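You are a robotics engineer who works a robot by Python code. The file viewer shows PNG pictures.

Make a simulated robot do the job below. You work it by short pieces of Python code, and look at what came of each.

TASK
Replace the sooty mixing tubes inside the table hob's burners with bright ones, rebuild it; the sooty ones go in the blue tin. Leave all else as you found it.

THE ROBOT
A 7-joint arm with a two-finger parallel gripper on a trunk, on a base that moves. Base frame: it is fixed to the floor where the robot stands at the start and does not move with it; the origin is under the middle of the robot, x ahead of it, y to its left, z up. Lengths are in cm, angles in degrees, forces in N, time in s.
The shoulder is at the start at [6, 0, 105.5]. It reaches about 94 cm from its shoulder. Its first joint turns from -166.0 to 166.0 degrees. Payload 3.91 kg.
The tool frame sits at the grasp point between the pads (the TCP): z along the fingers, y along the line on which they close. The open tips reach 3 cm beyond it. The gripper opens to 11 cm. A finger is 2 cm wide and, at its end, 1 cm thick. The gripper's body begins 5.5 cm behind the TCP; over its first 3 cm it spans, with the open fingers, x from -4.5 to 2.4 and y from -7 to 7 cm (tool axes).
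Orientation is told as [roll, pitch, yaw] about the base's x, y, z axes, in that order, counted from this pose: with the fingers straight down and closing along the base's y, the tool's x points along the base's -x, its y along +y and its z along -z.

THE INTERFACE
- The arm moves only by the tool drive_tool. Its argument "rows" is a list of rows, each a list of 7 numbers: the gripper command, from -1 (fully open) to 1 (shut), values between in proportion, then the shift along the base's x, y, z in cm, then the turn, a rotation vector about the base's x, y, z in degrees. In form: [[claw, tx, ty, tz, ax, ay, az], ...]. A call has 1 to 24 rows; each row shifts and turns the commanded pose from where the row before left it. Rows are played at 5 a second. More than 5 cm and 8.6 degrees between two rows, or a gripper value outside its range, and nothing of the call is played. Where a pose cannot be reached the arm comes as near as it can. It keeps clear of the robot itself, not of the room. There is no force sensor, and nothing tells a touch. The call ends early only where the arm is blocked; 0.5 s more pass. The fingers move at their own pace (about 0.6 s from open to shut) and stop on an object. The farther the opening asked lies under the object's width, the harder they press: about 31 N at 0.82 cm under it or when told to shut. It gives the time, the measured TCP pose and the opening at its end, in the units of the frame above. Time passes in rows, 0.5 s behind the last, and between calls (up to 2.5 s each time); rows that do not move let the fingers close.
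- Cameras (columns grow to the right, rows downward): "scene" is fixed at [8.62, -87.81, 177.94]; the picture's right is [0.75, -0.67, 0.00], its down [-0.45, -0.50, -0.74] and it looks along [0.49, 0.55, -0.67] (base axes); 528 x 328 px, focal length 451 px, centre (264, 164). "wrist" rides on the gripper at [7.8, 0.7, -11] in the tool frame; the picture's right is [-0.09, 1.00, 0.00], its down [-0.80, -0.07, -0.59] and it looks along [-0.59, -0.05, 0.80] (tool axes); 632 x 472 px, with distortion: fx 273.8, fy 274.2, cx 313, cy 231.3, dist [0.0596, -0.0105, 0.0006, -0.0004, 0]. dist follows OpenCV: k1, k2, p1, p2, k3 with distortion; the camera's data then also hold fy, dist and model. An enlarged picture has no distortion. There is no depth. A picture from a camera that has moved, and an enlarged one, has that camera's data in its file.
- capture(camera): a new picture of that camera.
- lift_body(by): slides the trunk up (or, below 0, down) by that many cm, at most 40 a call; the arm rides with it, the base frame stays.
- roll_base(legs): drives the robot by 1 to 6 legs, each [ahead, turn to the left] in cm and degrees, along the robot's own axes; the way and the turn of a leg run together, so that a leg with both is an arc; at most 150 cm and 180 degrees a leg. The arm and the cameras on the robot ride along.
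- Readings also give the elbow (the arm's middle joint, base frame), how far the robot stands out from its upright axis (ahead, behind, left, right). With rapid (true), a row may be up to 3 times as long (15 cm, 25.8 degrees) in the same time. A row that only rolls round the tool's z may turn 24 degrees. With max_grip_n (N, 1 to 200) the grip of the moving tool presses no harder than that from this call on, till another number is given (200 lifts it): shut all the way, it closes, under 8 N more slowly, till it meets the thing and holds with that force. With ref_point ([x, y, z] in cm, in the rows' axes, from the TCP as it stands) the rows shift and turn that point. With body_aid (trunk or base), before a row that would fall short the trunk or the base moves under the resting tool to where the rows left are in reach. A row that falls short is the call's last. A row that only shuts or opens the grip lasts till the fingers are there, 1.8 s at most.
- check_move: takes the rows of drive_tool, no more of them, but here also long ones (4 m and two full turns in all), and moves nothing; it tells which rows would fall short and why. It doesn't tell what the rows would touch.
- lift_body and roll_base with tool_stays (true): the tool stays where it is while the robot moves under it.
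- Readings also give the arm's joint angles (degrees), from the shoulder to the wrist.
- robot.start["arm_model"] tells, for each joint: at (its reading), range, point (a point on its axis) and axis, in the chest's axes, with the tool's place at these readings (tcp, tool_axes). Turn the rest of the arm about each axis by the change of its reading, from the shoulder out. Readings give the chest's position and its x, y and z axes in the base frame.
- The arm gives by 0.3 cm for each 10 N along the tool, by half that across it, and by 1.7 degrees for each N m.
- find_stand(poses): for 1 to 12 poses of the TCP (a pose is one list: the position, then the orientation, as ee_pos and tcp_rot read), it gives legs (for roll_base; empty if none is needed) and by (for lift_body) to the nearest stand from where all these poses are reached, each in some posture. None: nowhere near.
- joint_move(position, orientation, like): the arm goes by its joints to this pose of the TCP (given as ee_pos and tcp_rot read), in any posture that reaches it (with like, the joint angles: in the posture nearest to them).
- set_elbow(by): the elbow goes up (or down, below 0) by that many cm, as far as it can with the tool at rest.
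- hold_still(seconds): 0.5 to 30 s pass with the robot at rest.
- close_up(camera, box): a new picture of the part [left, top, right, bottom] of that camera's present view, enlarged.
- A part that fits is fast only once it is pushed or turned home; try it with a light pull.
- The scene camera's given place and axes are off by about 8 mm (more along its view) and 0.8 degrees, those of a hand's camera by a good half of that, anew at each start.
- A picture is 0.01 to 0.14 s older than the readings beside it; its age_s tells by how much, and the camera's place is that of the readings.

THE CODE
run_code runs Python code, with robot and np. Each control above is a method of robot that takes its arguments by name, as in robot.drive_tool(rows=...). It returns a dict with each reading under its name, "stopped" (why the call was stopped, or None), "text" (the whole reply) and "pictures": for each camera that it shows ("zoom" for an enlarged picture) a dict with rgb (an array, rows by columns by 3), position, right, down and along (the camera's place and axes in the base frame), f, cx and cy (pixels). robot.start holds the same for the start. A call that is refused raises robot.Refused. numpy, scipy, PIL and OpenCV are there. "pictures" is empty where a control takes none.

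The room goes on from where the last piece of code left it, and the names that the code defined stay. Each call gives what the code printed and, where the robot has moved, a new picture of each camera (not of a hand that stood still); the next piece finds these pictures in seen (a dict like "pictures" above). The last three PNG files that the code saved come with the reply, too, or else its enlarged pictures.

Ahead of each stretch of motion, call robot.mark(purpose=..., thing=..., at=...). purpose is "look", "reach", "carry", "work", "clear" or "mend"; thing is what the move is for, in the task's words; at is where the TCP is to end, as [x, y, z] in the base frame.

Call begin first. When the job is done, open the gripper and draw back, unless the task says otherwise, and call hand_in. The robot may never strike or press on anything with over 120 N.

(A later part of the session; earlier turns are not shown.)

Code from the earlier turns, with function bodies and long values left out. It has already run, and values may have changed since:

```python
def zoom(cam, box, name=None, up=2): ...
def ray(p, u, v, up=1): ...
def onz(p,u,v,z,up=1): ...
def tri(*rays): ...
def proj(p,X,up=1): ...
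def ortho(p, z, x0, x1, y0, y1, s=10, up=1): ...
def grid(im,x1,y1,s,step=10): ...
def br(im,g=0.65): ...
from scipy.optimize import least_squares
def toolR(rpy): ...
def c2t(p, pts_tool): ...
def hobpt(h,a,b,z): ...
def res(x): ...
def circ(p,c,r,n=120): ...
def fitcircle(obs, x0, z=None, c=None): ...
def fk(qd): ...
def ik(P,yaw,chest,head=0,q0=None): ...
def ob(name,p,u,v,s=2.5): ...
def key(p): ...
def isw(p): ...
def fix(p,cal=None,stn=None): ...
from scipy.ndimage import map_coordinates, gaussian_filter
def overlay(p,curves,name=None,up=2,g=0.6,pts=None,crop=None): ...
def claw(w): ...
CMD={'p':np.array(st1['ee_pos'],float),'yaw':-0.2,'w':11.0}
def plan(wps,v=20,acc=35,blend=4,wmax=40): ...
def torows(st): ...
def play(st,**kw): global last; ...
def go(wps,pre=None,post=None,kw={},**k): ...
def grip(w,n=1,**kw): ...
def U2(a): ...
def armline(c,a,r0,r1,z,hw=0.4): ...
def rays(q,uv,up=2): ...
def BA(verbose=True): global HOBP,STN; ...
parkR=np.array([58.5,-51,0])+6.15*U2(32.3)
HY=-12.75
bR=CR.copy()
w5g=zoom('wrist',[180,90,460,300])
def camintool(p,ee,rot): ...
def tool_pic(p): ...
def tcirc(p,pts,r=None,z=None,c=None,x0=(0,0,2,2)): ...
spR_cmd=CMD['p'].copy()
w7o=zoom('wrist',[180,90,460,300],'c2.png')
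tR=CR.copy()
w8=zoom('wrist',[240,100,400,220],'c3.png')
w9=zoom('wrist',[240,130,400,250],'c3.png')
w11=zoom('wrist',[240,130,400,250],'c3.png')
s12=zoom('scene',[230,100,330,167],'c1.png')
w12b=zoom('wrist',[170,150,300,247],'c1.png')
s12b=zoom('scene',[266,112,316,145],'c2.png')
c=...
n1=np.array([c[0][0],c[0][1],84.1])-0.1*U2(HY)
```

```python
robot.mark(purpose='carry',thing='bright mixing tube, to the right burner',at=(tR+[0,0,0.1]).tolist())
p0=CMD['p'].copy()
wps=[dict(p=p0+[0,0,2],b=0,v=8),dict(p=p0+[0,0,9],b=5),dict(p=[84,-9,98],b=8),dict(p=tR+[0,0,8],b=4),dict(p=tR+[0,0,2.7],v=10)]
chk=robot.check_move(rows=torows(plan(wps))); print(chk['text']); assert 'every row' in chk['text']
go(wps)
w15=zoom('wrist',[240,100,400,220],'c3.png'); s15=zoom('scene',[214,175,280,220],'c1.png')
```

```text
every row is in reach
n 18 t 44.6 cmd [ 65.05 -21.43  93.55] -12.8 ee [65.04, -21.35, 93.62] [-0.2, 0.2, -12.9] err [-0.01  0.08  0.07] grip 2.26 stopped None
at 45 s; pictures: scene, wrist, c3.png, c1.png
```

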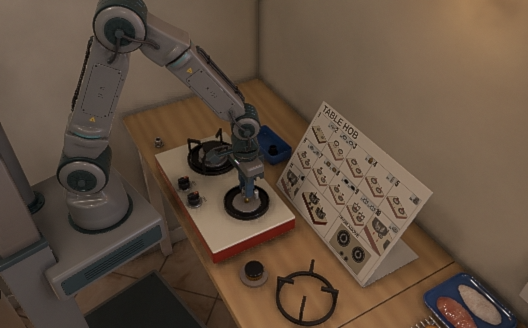

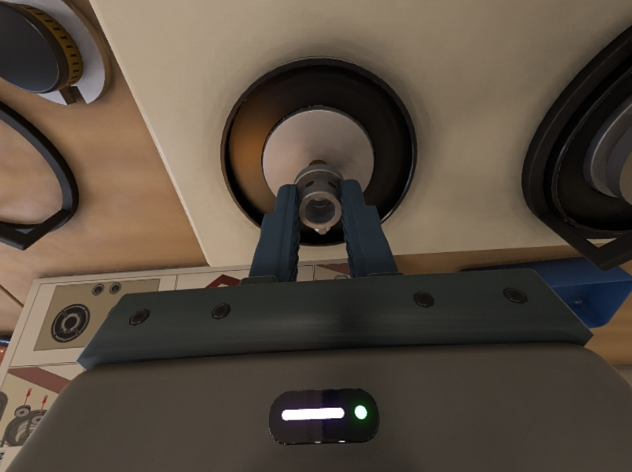

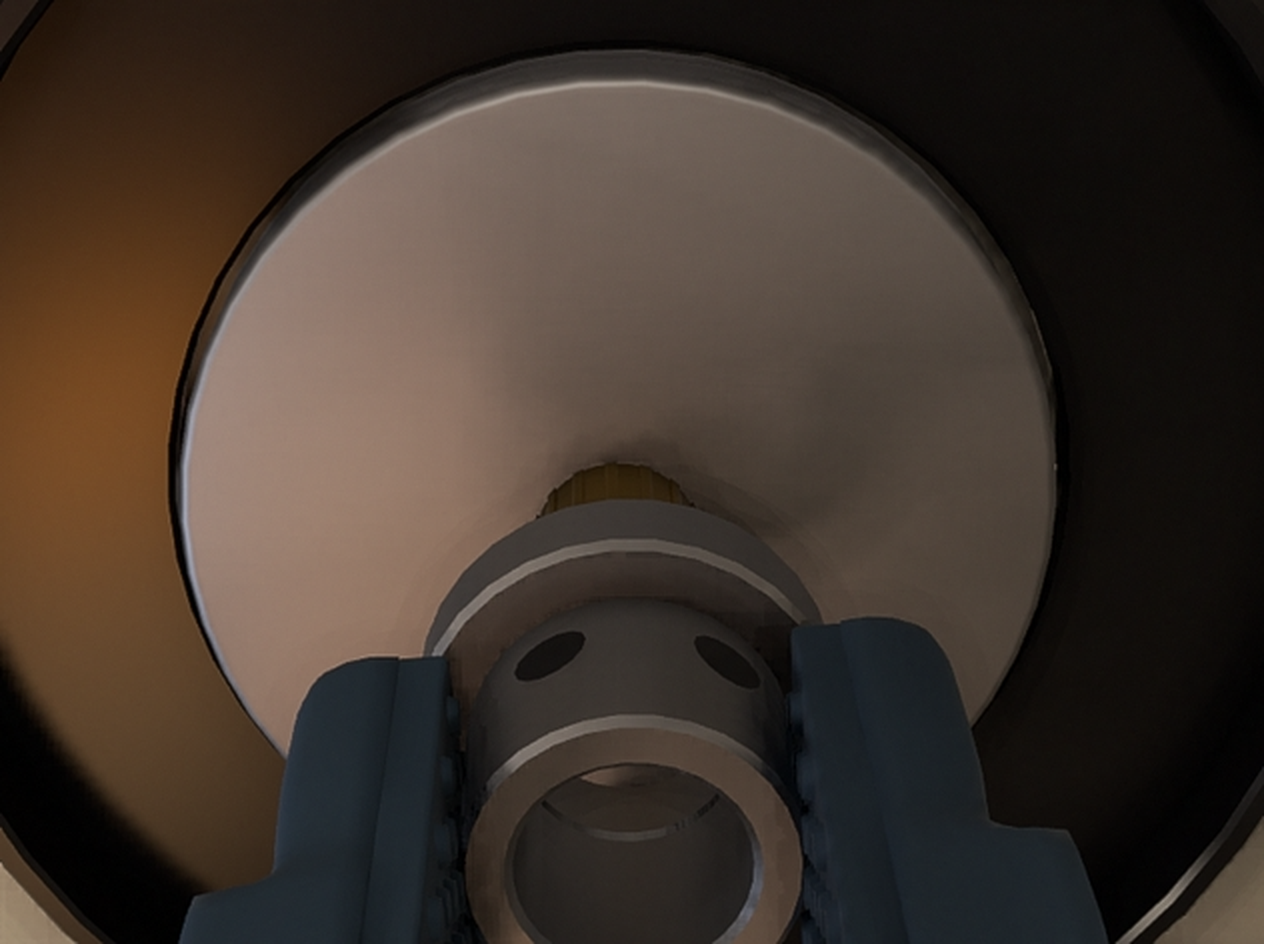

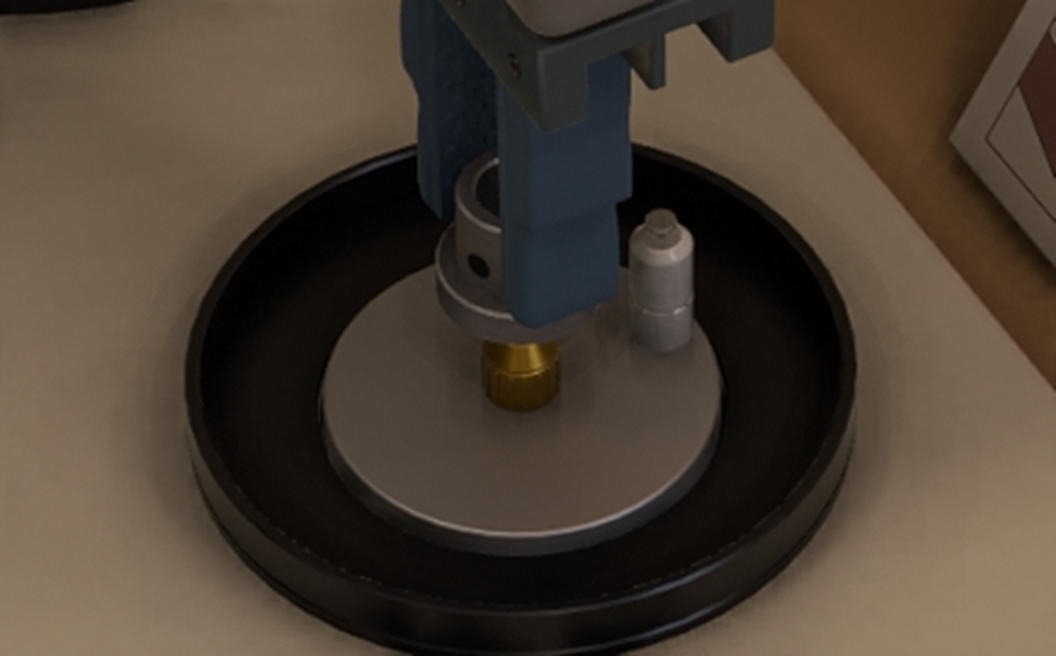

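```python
def efit(p,c,r,z,ang=(0,360),sign=-1,rng=0.25,free='xy',q=None,it=3,ret=False):
    """edge fit of a level circle, tool frame by default; sign -1: bright inside to dark outside"""
    q=q or tool_pic(p); g=gaussian_filter(p['rgb'].astype(float).mean(2),1.0)
    v=np.array([c[0],c[1],z,r],float); idx=['xyzr'.index(k) for k in free]
    angs=np.concatenate([np.arange(a,b,3) for a,b in (ang if isinstance(ang[0],(tuple,list)) else [ang])])
    for k in range(it):
        rr=np.linspace(-rng,rng,61)/(1+k*0.7); pts=[]
        for a in np.radians(angs):
            X=np.c_[v[0]+(v[3]+rr)*np.cos(a),v[1]+(v[3]+rr)*np.sin(a),np.full(len(rr),v[2])]
            uv=proj(q,X)
            if uv.min()<2 or uv[:,0].max()>g.shape[1]-2 or uv[:,1].max()>g.shape[0]-2: continue
            d=np.gradient(map_coordinates(g,[uv[:,1]-0.5,uv[:,0]-0.5],order=1)); d=np.abs(d) if sign==0 else d*sign
            j=np.argmax(d)
            if 1<j<len(rr)-2: pts.append(uv[j])
        D=rays(q,pts,1)
        def f(x):
            w=v.copy(); w[idx]=x; X=q['position']+D*((w[2]-q['position'][2])/D[:,2])[:,None]
            return np.hypot(X[:,0]-w[0],X[:,1]-w[1])-w[3]
        s_=least_squares(f,v[idx],loss='cauchy',f_scale=0.02); v[idx]=s_.x
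    return v,len(pts),round(float(np.median(np.abs(s_.fun))),3)
np.set_printoptions(precision=3)
print('ref seat',efit(w9,(-0.2,0),3.77,90.83-86.78,ang=[(-100,100),(150,165),(195,210)],free='xyr'))
print('now seat',efit(w15,(-0.1,0),3.77,93.62-86.78,ang=[(-115,115)],free='xyr'))
print('w8 seat',efit(w8,(-0.1,0),3.77,94.11-86.78,ang=[(-115,115),(150,165),(195,210)],free='xyr'))
print('ref flange',efit(w9,(-0.2,0),1.6,4.05,ang=(-50,50),sign=1,free='xy'))
print('new flange',efit(w15,(-0.2,0),1.6,4.18,ang=[(-60,-15),(15,60)],sign=1,free='xy'))
```

```text
ref seat (array([-0.075, -0.012,  4.05 ,  3.697]), 59, 0.007)
now seat (array([ 0.001, -0.008,  6.84 ,  3.726]), 77, 0.009)
w8 seat (array([-0.017, -0.049,  7.33 ,  3.726]), 85, 0.013)
ref flange (array([-0.146, -0.003,  4.05 ,  1.6  ]), 34, 0.003)
new flange (array([-0.144,  0.306,  4.18 ,  1.6  ]), 23, 0.034)
at 45 s; pictures: none, as the robot has not moved
```

```python
go([dict(p=[65.03,-21.45,90.8],v=3)])
w16=zoom('wrist',[240,130,400,250],'c3.png'); s16=zoom('scene',[214,175,280,220],'c1.png')
print('now seat',efit(w16,(-0.1,0),3.7,4.18,ang=[(-100,100),(150,165),(195,210)],free='xyr'))
```

```text
n 6 t 46.0 cmd [ 65.03 -21.45  90.8 ] -12.8 ee [65.11, -21.35, 90.96] [-0.2, 0.2, -12.9] err [0.08 0.1  0.16] grip 2.26 stopped None
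now seat (array([-0.012, -0.086,  4.18 ,  3.712]), 56, 0.007)
at 46 s; pictures: scene, wrist, c3.png, c1.png
```

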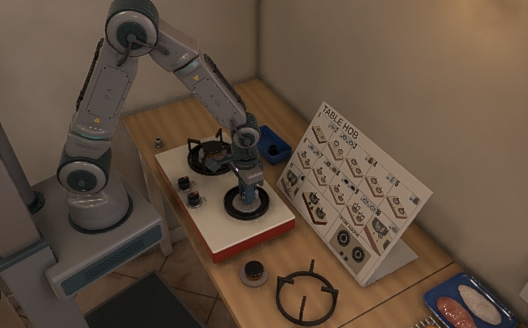

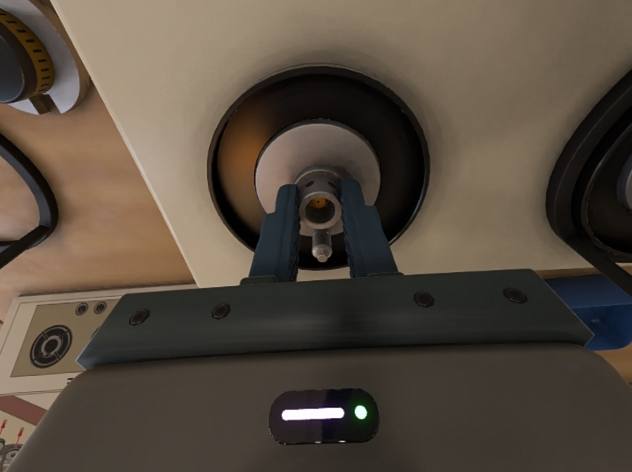

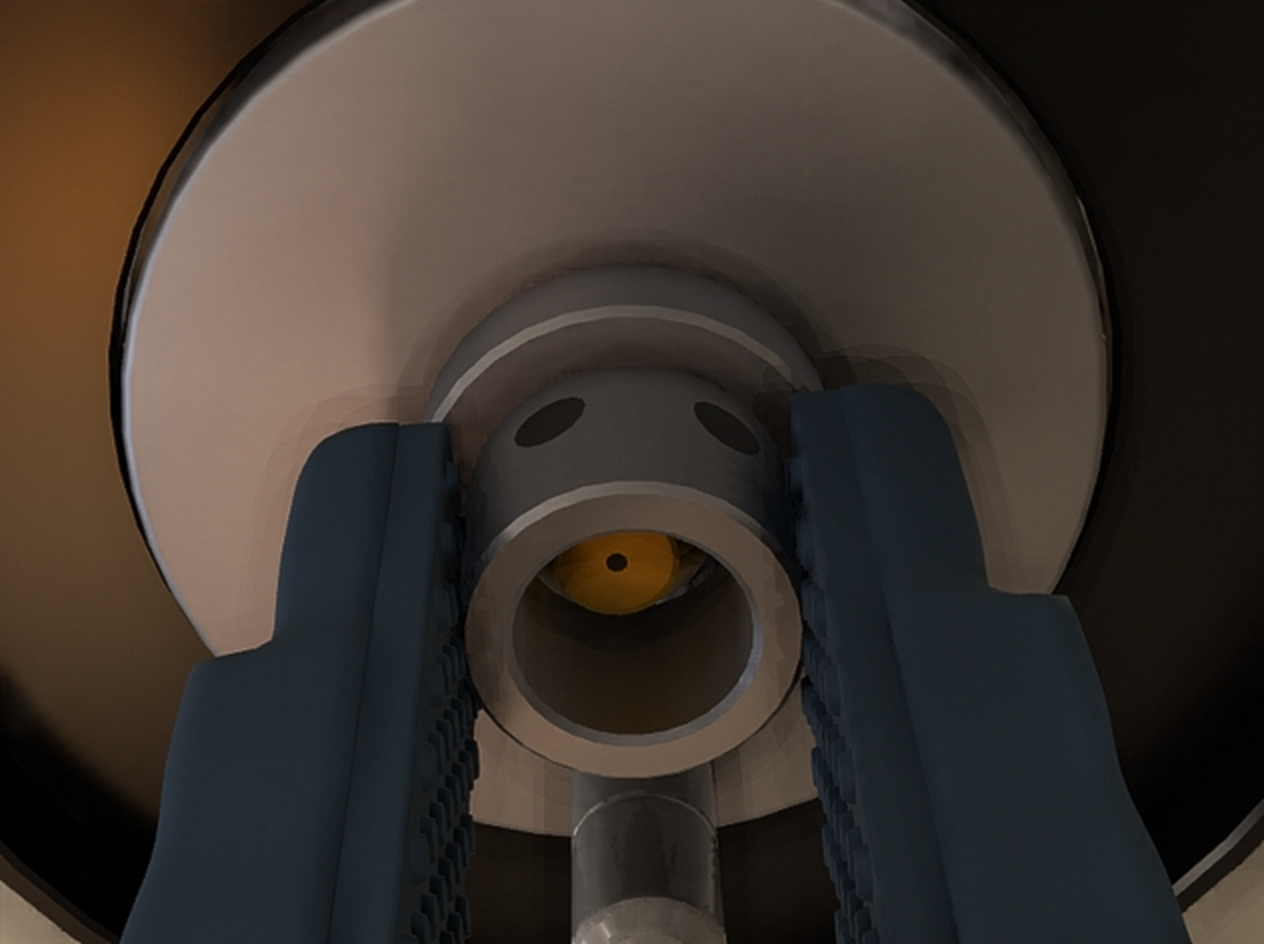

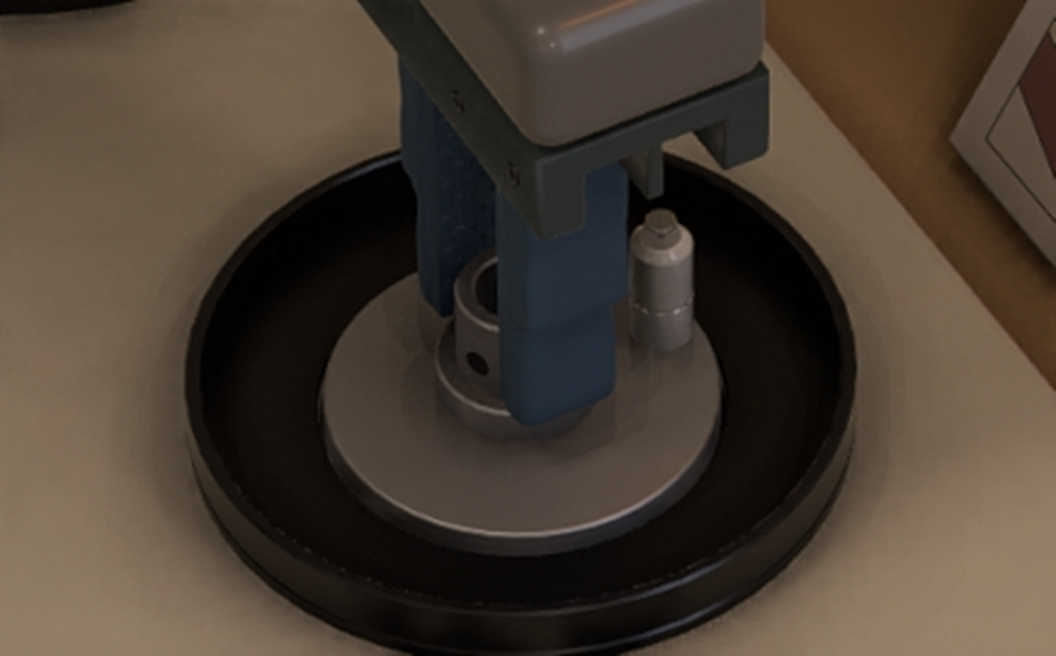

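```python
robot.mark(purpose='clear',thing='bright mixing tube in the right burner',at=(tR+[0,0,4]).tolist())
play([np.r_[CMD['p'],HY,2.6],np.r_[CMD['p'],HY,3.8]])
w17=zoom('wrist',[240,130,400,250],'c3.png'); s17=zoom('scene',[214,175,280,220])
print('parked stack in tool frame at release',tcirc(w7o,[(339,490),(372,375),(500,264),(645,232),(785,262),(903,368),(939,480),(905,600),(383,625)],r=3.56))
sp2=spR_cmd+[0,0,0.2]
robot.mark(purpose='reach',thing='burner base with its ring and cap, right burner',at=sp2.tolist())
p0=CMD['p'].copy()
go([dict(p=p0+[0,0,2.5],b=0,v=10),dict(p=p0+[0,0,6],b=3),dict(p=sp2+[0,0,13],b=6,w=8.6),dict(p=sp2+[0,0,4.2],v=14)])
w18=zoom('wrist',[180,60,460,270],'c2.png'); s18=zoom('scene',[225,235,313,290],'c1.png')
```

```text
n 2 t 46.8 cmd [ 65.03 -21.45  90.8 ] -12.8 ee [65.11, -21.35, 90.93] [-0.2, 0.1, -12.8] err [0.08 0.1  0.13] grip 3.83 stopped None
parked stack in tool frame at release (array([-0.154,  0.055,  2.153,  3.56 ]), np.float64(0.023))
n 13 t 49.9 cmd [ 53.4 -37.6  87.3] -12.8 ee [53.37, -37.57, 87.1] [0.0, 0.0, -12.9] err [-0.03  0.03 -0.2 ] grip 8.55 stopped None
at 50 s; pictures: scene, wrist, c3.png, c2.png, c1.png
```

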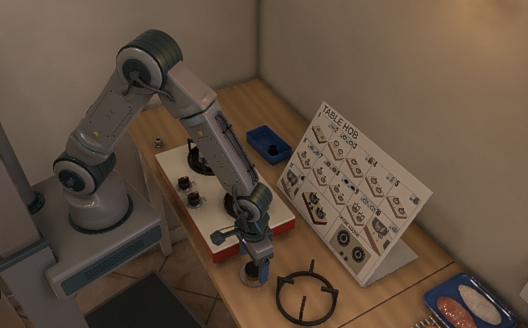

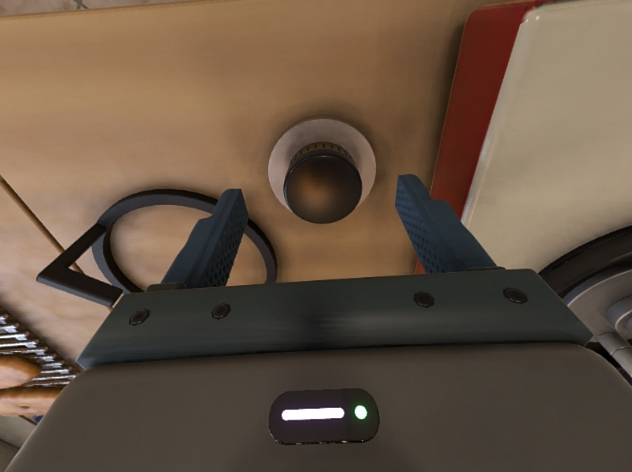

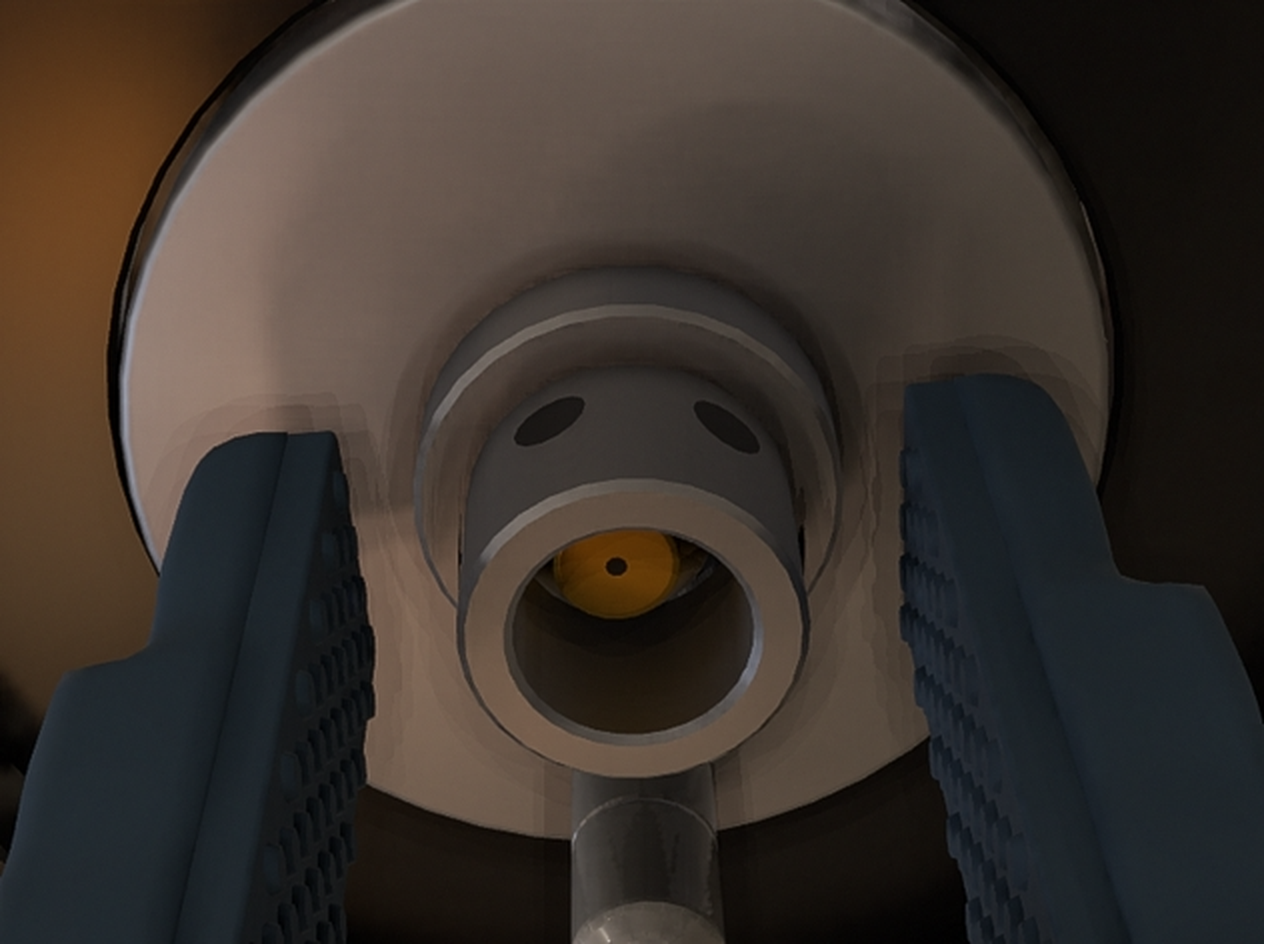

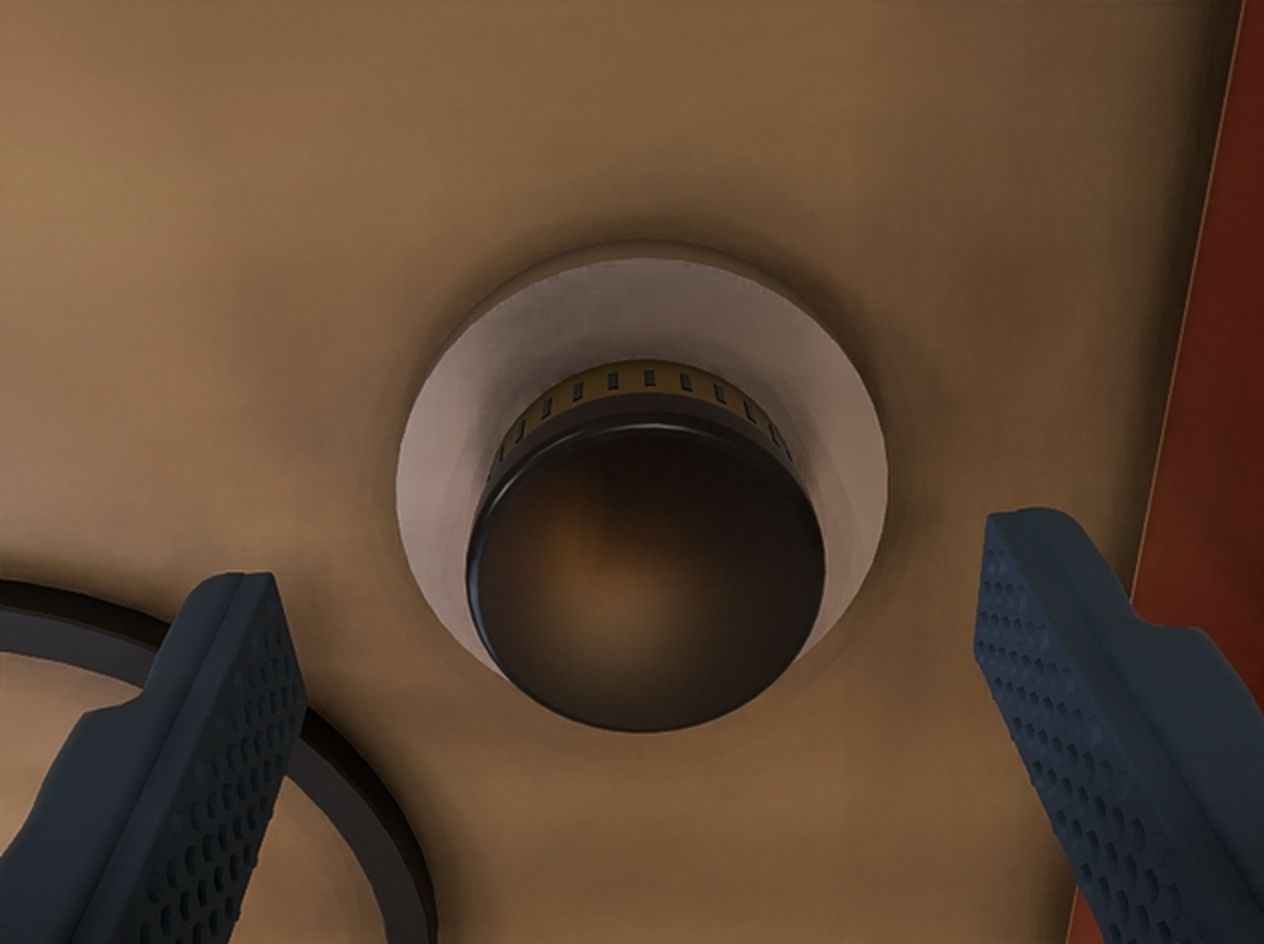

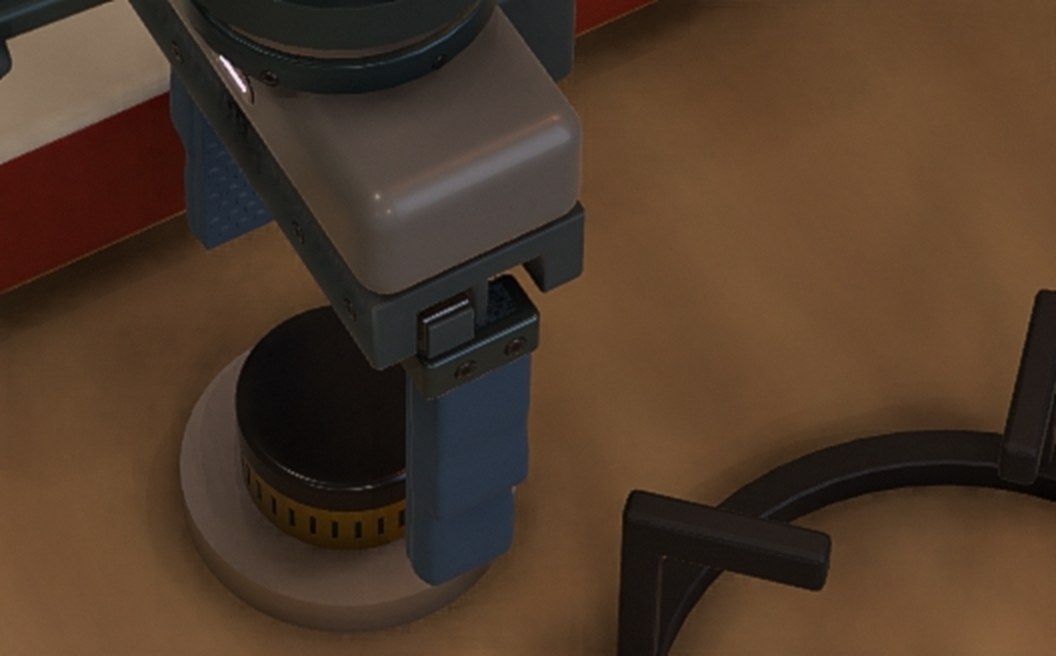

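```python
go([dict(p=spR_cmd+[0.01,0.04,0.15],v=6,w=8.3)],post=[7.4,6.4,0])
w19=zoom('wrist',[180,90,460,300],'c2.png'); s19=zoom('scene',[232,250,280,292],'c1.png')
```

```text
n 8 t 52.2 cmd [ 53.41 -37.56  83.05] -12.8 ee [53.47, -37.39, 82.99] [0.0, 0.1, -12.9] err [ 0.06  0.17 -0.06] grip 7.09 stopped None
at 52 s; pictures: scene, wrist, c2.png, c1.png
```

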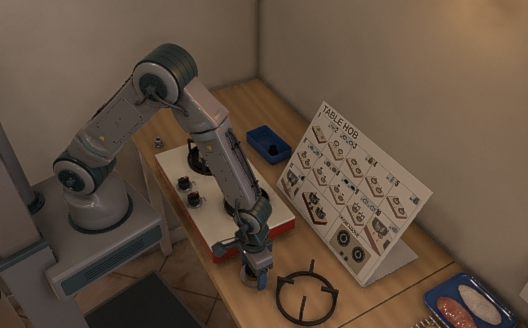

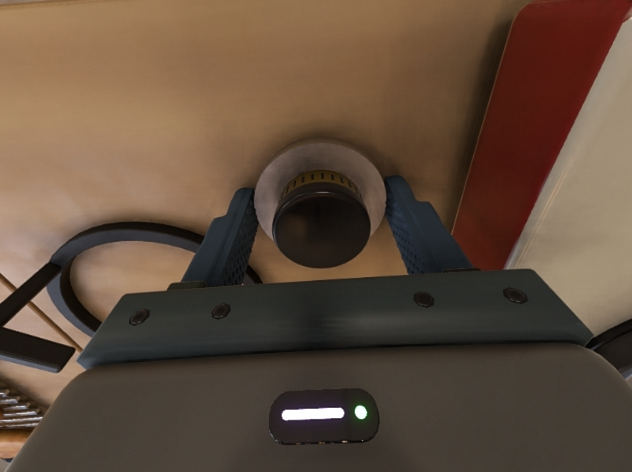

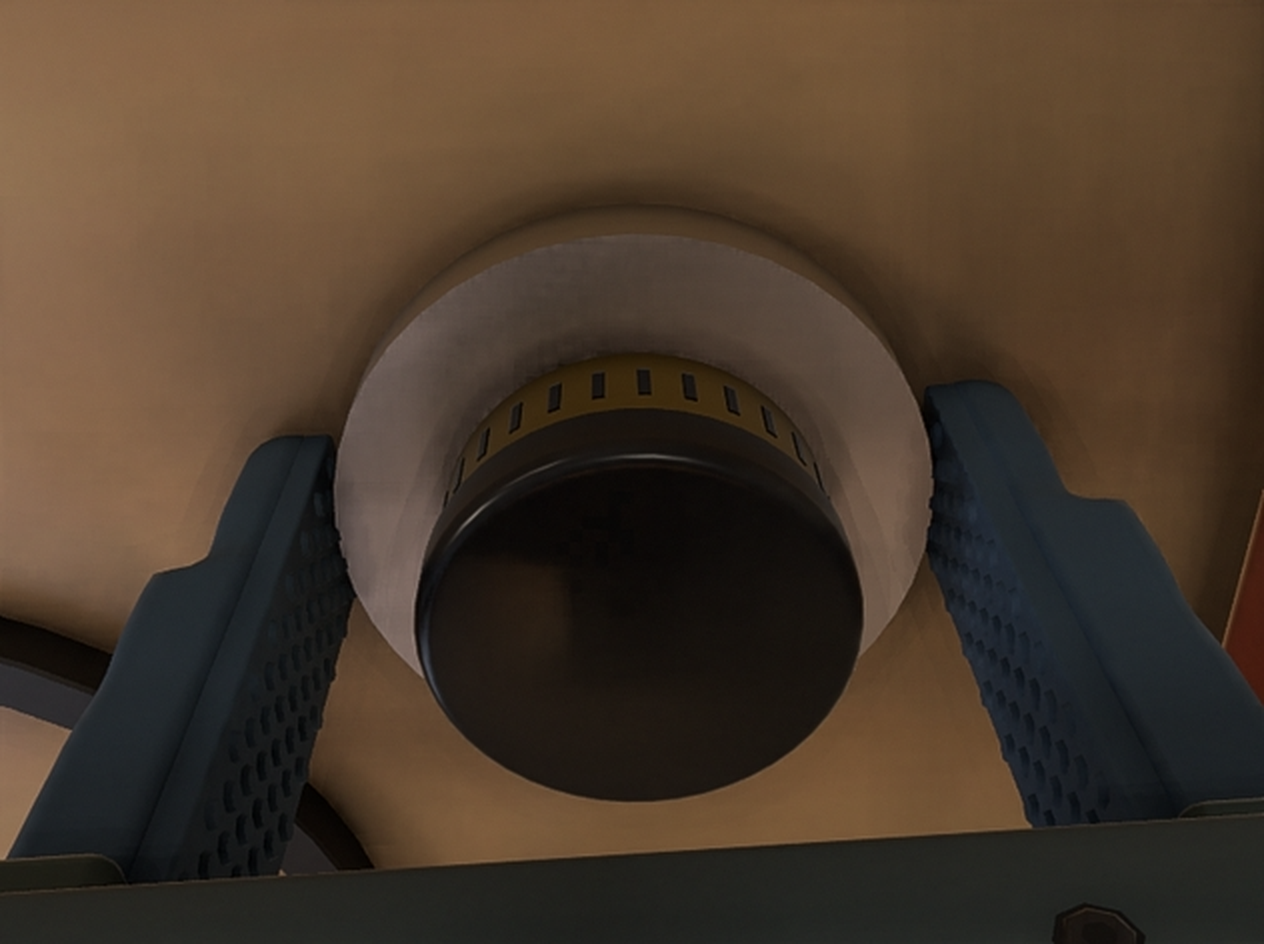

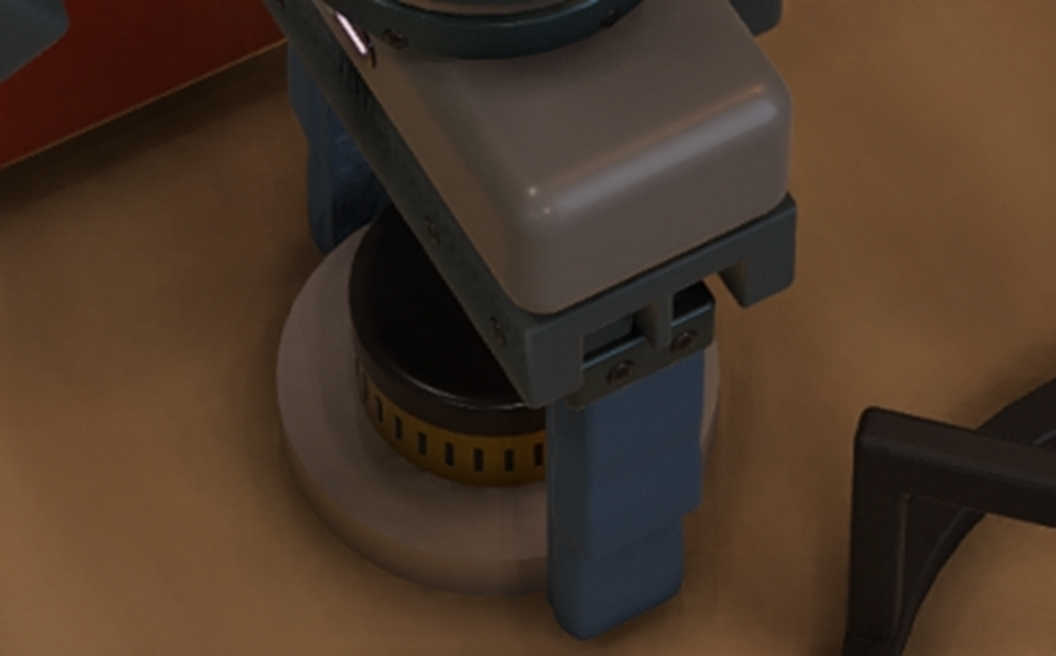

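```python
robot.mark(purpose='carry',thing='burner base with its ring and cap, right burner',at=(bR+[0,0,0.2]).tolist())
p0=CMD['p'].copy()
go([dict(p=p0+[0,0,2],b=0,v=7),dict(p=p0+[0,0,13.5],b=6),dict(p=bR+[0,0,7],b=3),dict(p=bR+[0,0,3.4],v=8)],v=16,acc=28)
w20=zoom('wrist',[170,30,470,300],'c2.png'); s20=zoom('scene',[214,170,280,215],'c1.png')
print('ref disc',efit(w5g,(-0.17,0),3.56,1.96,ang=(-60,60),free='xy',rng=0.12))
print('now disc',efit(w20,(-0.17,0),3.56,2.15,ang=(-60,60),free='xy',rng=0.12,sign=0))
print('ref tray',efit(w5g,(-0.17,0),6.3,90.32-87.55,ang=[(60,90),(-85,-60),(150,210)],free='xyr',sign=1))
print('now tray',efit(w20,(-0.17,0),6.3,last['ee_pos'][2]-87.55,ang=[(60,100),(-100,-60),(120,145),(215,240)],free='xyr',sign=1))
print('now seat',efit(w20,(-0.1,0),3.72,last['ee_pos'][2]-86.78,ang=[(-65,65)],free='xy'))
print('ref seat',efit(w5g,(-0.1,0),3.72,90.32-86.78,ang=[(-65,65)],free='xy'))
```

```text
n 15 t 55.7 cmd [ 65.05 -21.43  93.8 ] -12.8 ee [65.06, -21.36, 93.84] [0.0, 0.1, -12.9] err [0.01 0.07 0.04] grip 7.08 stopped None
ref disc (array([-0.17 , -0.006,  1.96 ,  3.56 ]), 40, 0.005)
now disc (array([-0.175, -0.014,  2.15 ,  3.56 ]), 38, 0.005)
ref tray (array([0.028, 0.015, 2.77 , 6.203]), 39, 0.006)
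now tray (array([-0.002, -0.155,  6.29 ,  6.256]), 41, 0.008)
now seat (array([-0.07 , -0.174,  7.06 ,  3.72 ]), 44, 0.007)
ref seat (array([-0.096, -0.005,  3.54 ,  3.72 ]), 44, 0.01)
at 56 s; pictures: scene, wrist, c2.png, c1.png
```

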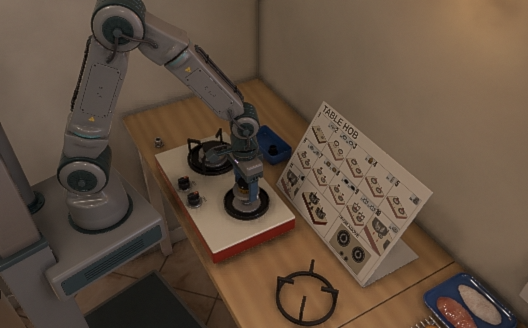

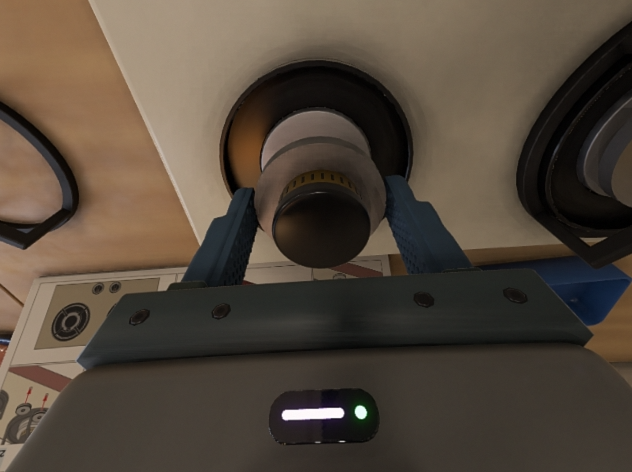

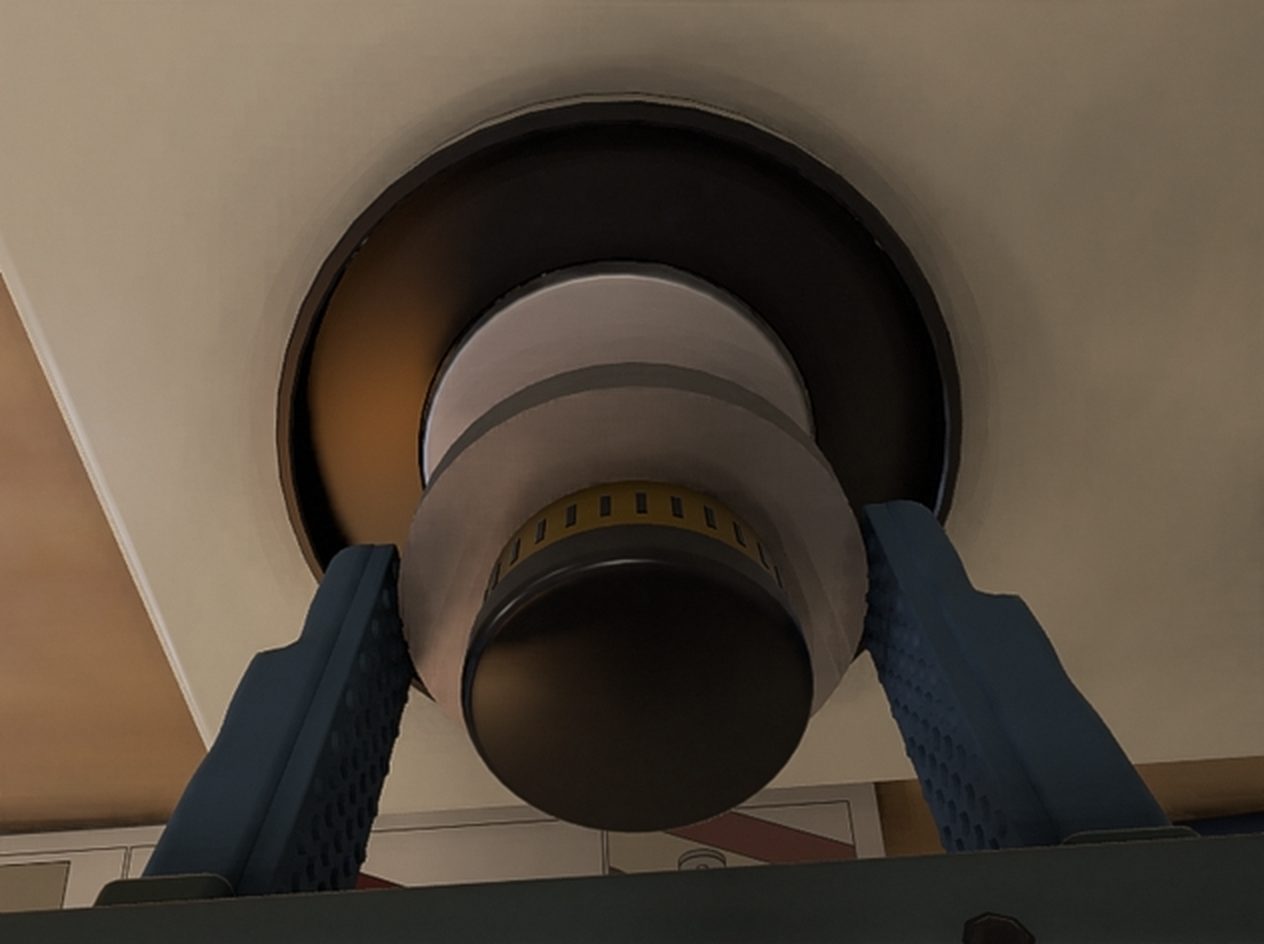

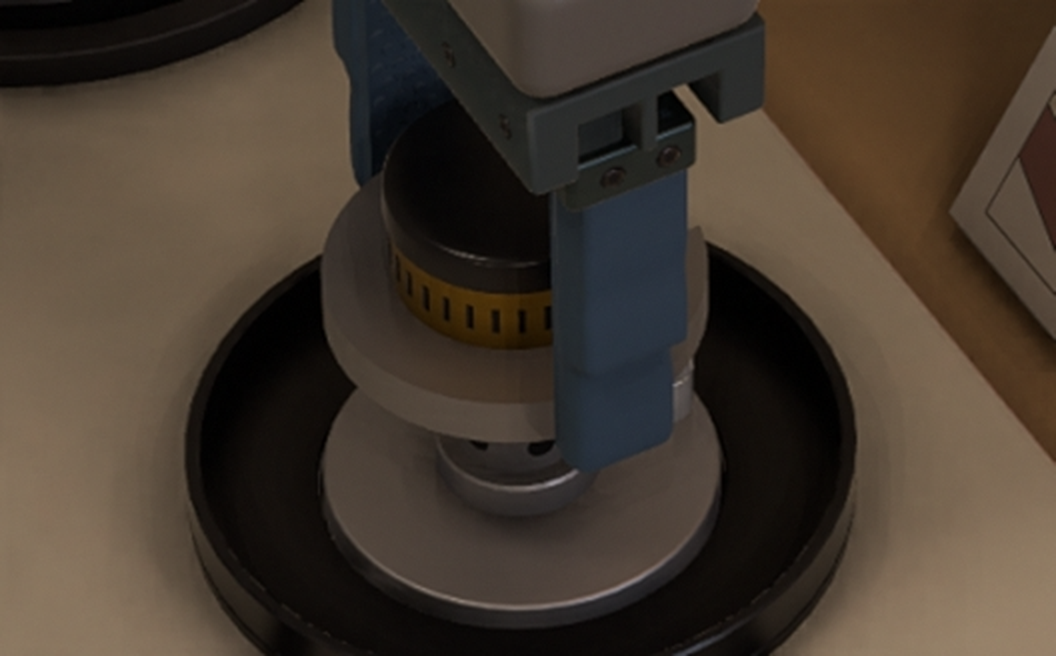

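```python
p0=CMD['p'].copy(); d=np.array([-0.05,-0.14,0])
go([dict(p=p0+d+[0,0,-0.5],v=2.5,b=0.2),dict(p=[p0[0]+d[0],p0[1]+d[1],90.38],v=2.5)])
w21=zoom('wrist',[180,90,460,300],'c2.png'); s21=zoom('scene',[203,170,291,225],'c1.png')
print('now disc',efit(w21,(-0.17,0),3.56,2.15,ang=(-60,60),free='xy',rng=0.12))
print('now seat',efit(w21,(-0.1,0),3.72,3.73,ang=[(-65,65)],free='xy'))
```

```text
n 8 t 57.7 cmd [ 65.   -21.57  90.38] -12.8 ee [65.02, -21.42, 90.69] [0.0, 0.1, -12.9] err [0.02 0.15 0.31] grip 7.08 stopped None
now disc (array([-0.173, -0.01 ,  2.15 ,  3.56 ]), 39, 0.003)
now seat (array([-0.016,  0.018,  3.73 ,  3.72 ]), 44, 0.007)
at 58 s; pictures: scene, wrist, c2.png, c1.png
```

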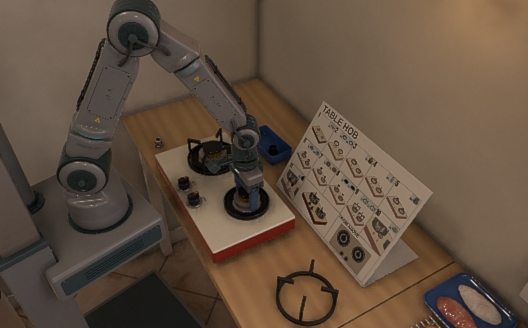

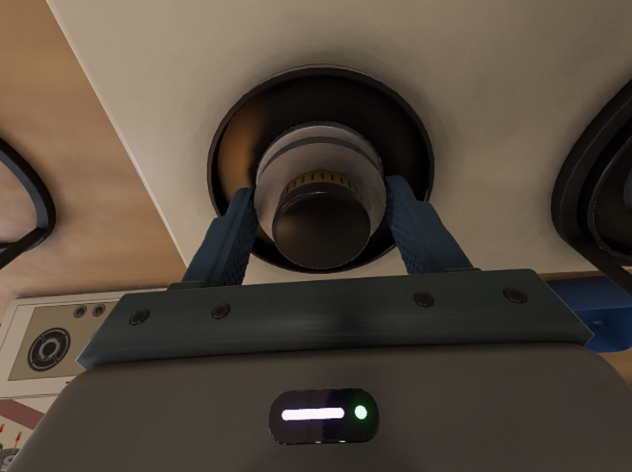

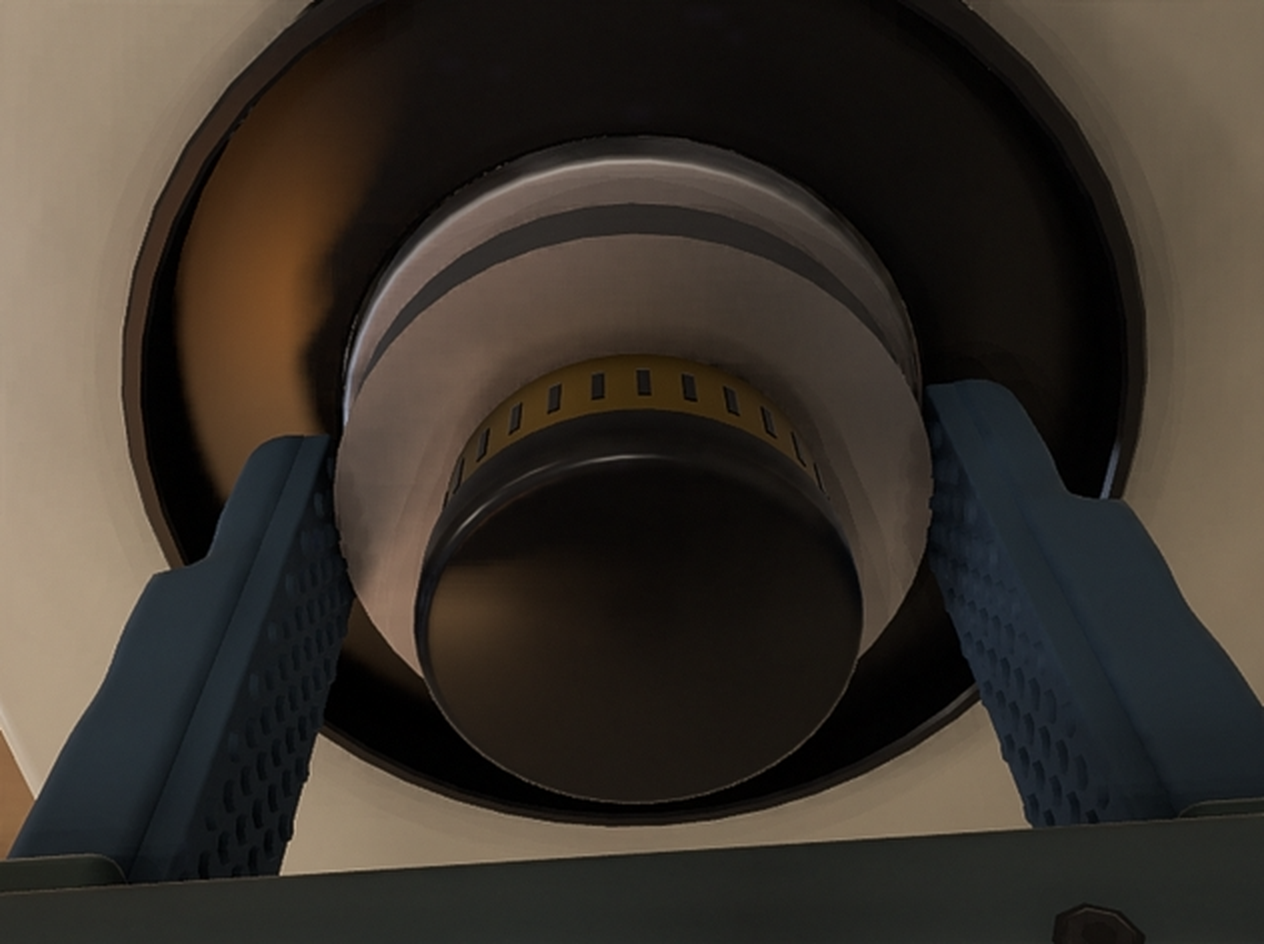

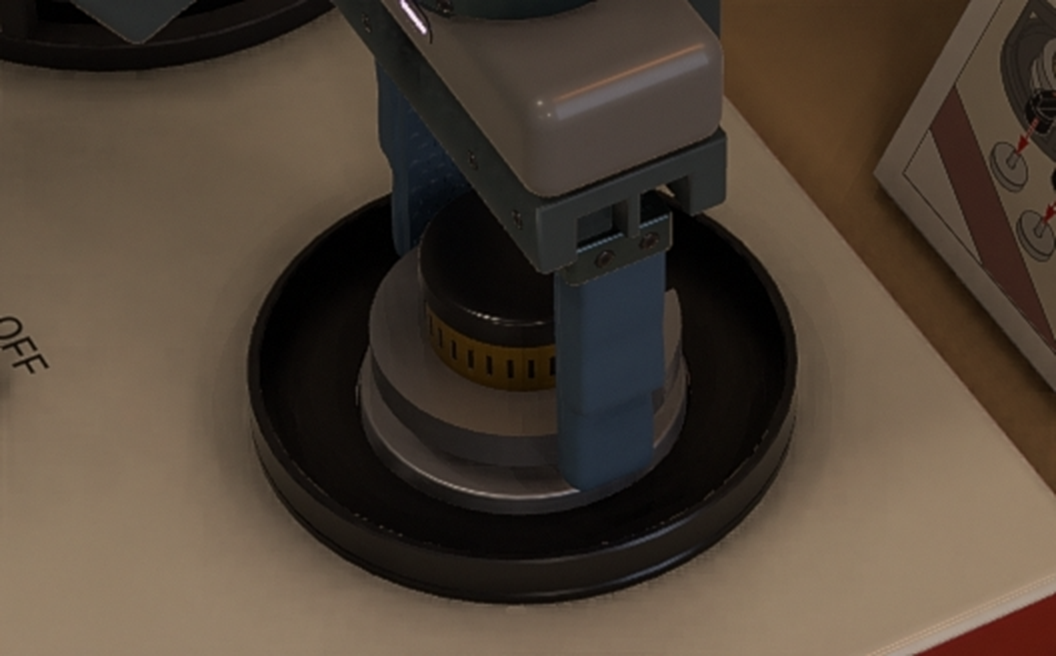

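```python
robot.mark(purpose='clear',thing='burner base with its ring and cap, right burner',at=(bR+[0,0,5]).tolist())
play([np.r_[CMD['p']+[0,0,0.1],HY,7.4],np.r_[CMD['p']+[0,0,0.2],HY,8.6]])
w22=zoom('wrist',[180,90,460,300],'c3.png')
robot.mark(purpose='reach',thing='pan support of the right burner',at=parkR.tolist())
p0=CMD['p'].copy()
go([dict(p=p0+[0,0,4.3],b=0,v=11),dict(p=p0+[0,0,7.5],b=3),dict(p=parkR+[0,0,11.5],b=5,yaw=32.3,w=3.5),dict(p=parkR+[0,0,4.5],v=14)])
w23=zoom('wrist',[160,0,480,240],'c2.png'); s23=zoom('scene',[226,180,270,220],'c1.png')
```

```text
n 2 t 58.4 cmd [ 65.   -21.57  90.58] -12.8 ee [65.02, -21.42, 90.67] [0.0, 0.1, -12.9] err [0.02 0.15 0.09] grip 8.58 stopped None
n 15 t 61.9 cmd [ 63.698 -47.714  90.4  ] 32.3 ee [63.67, -47.63, 90.2] [0.1, -0.1, 32.2] err [-0.028  0.084 -0.2  ] grip 3.52 stopped None
at 62 s; pictures: scene, wrist, c3.png, c2.png, c1.png
```

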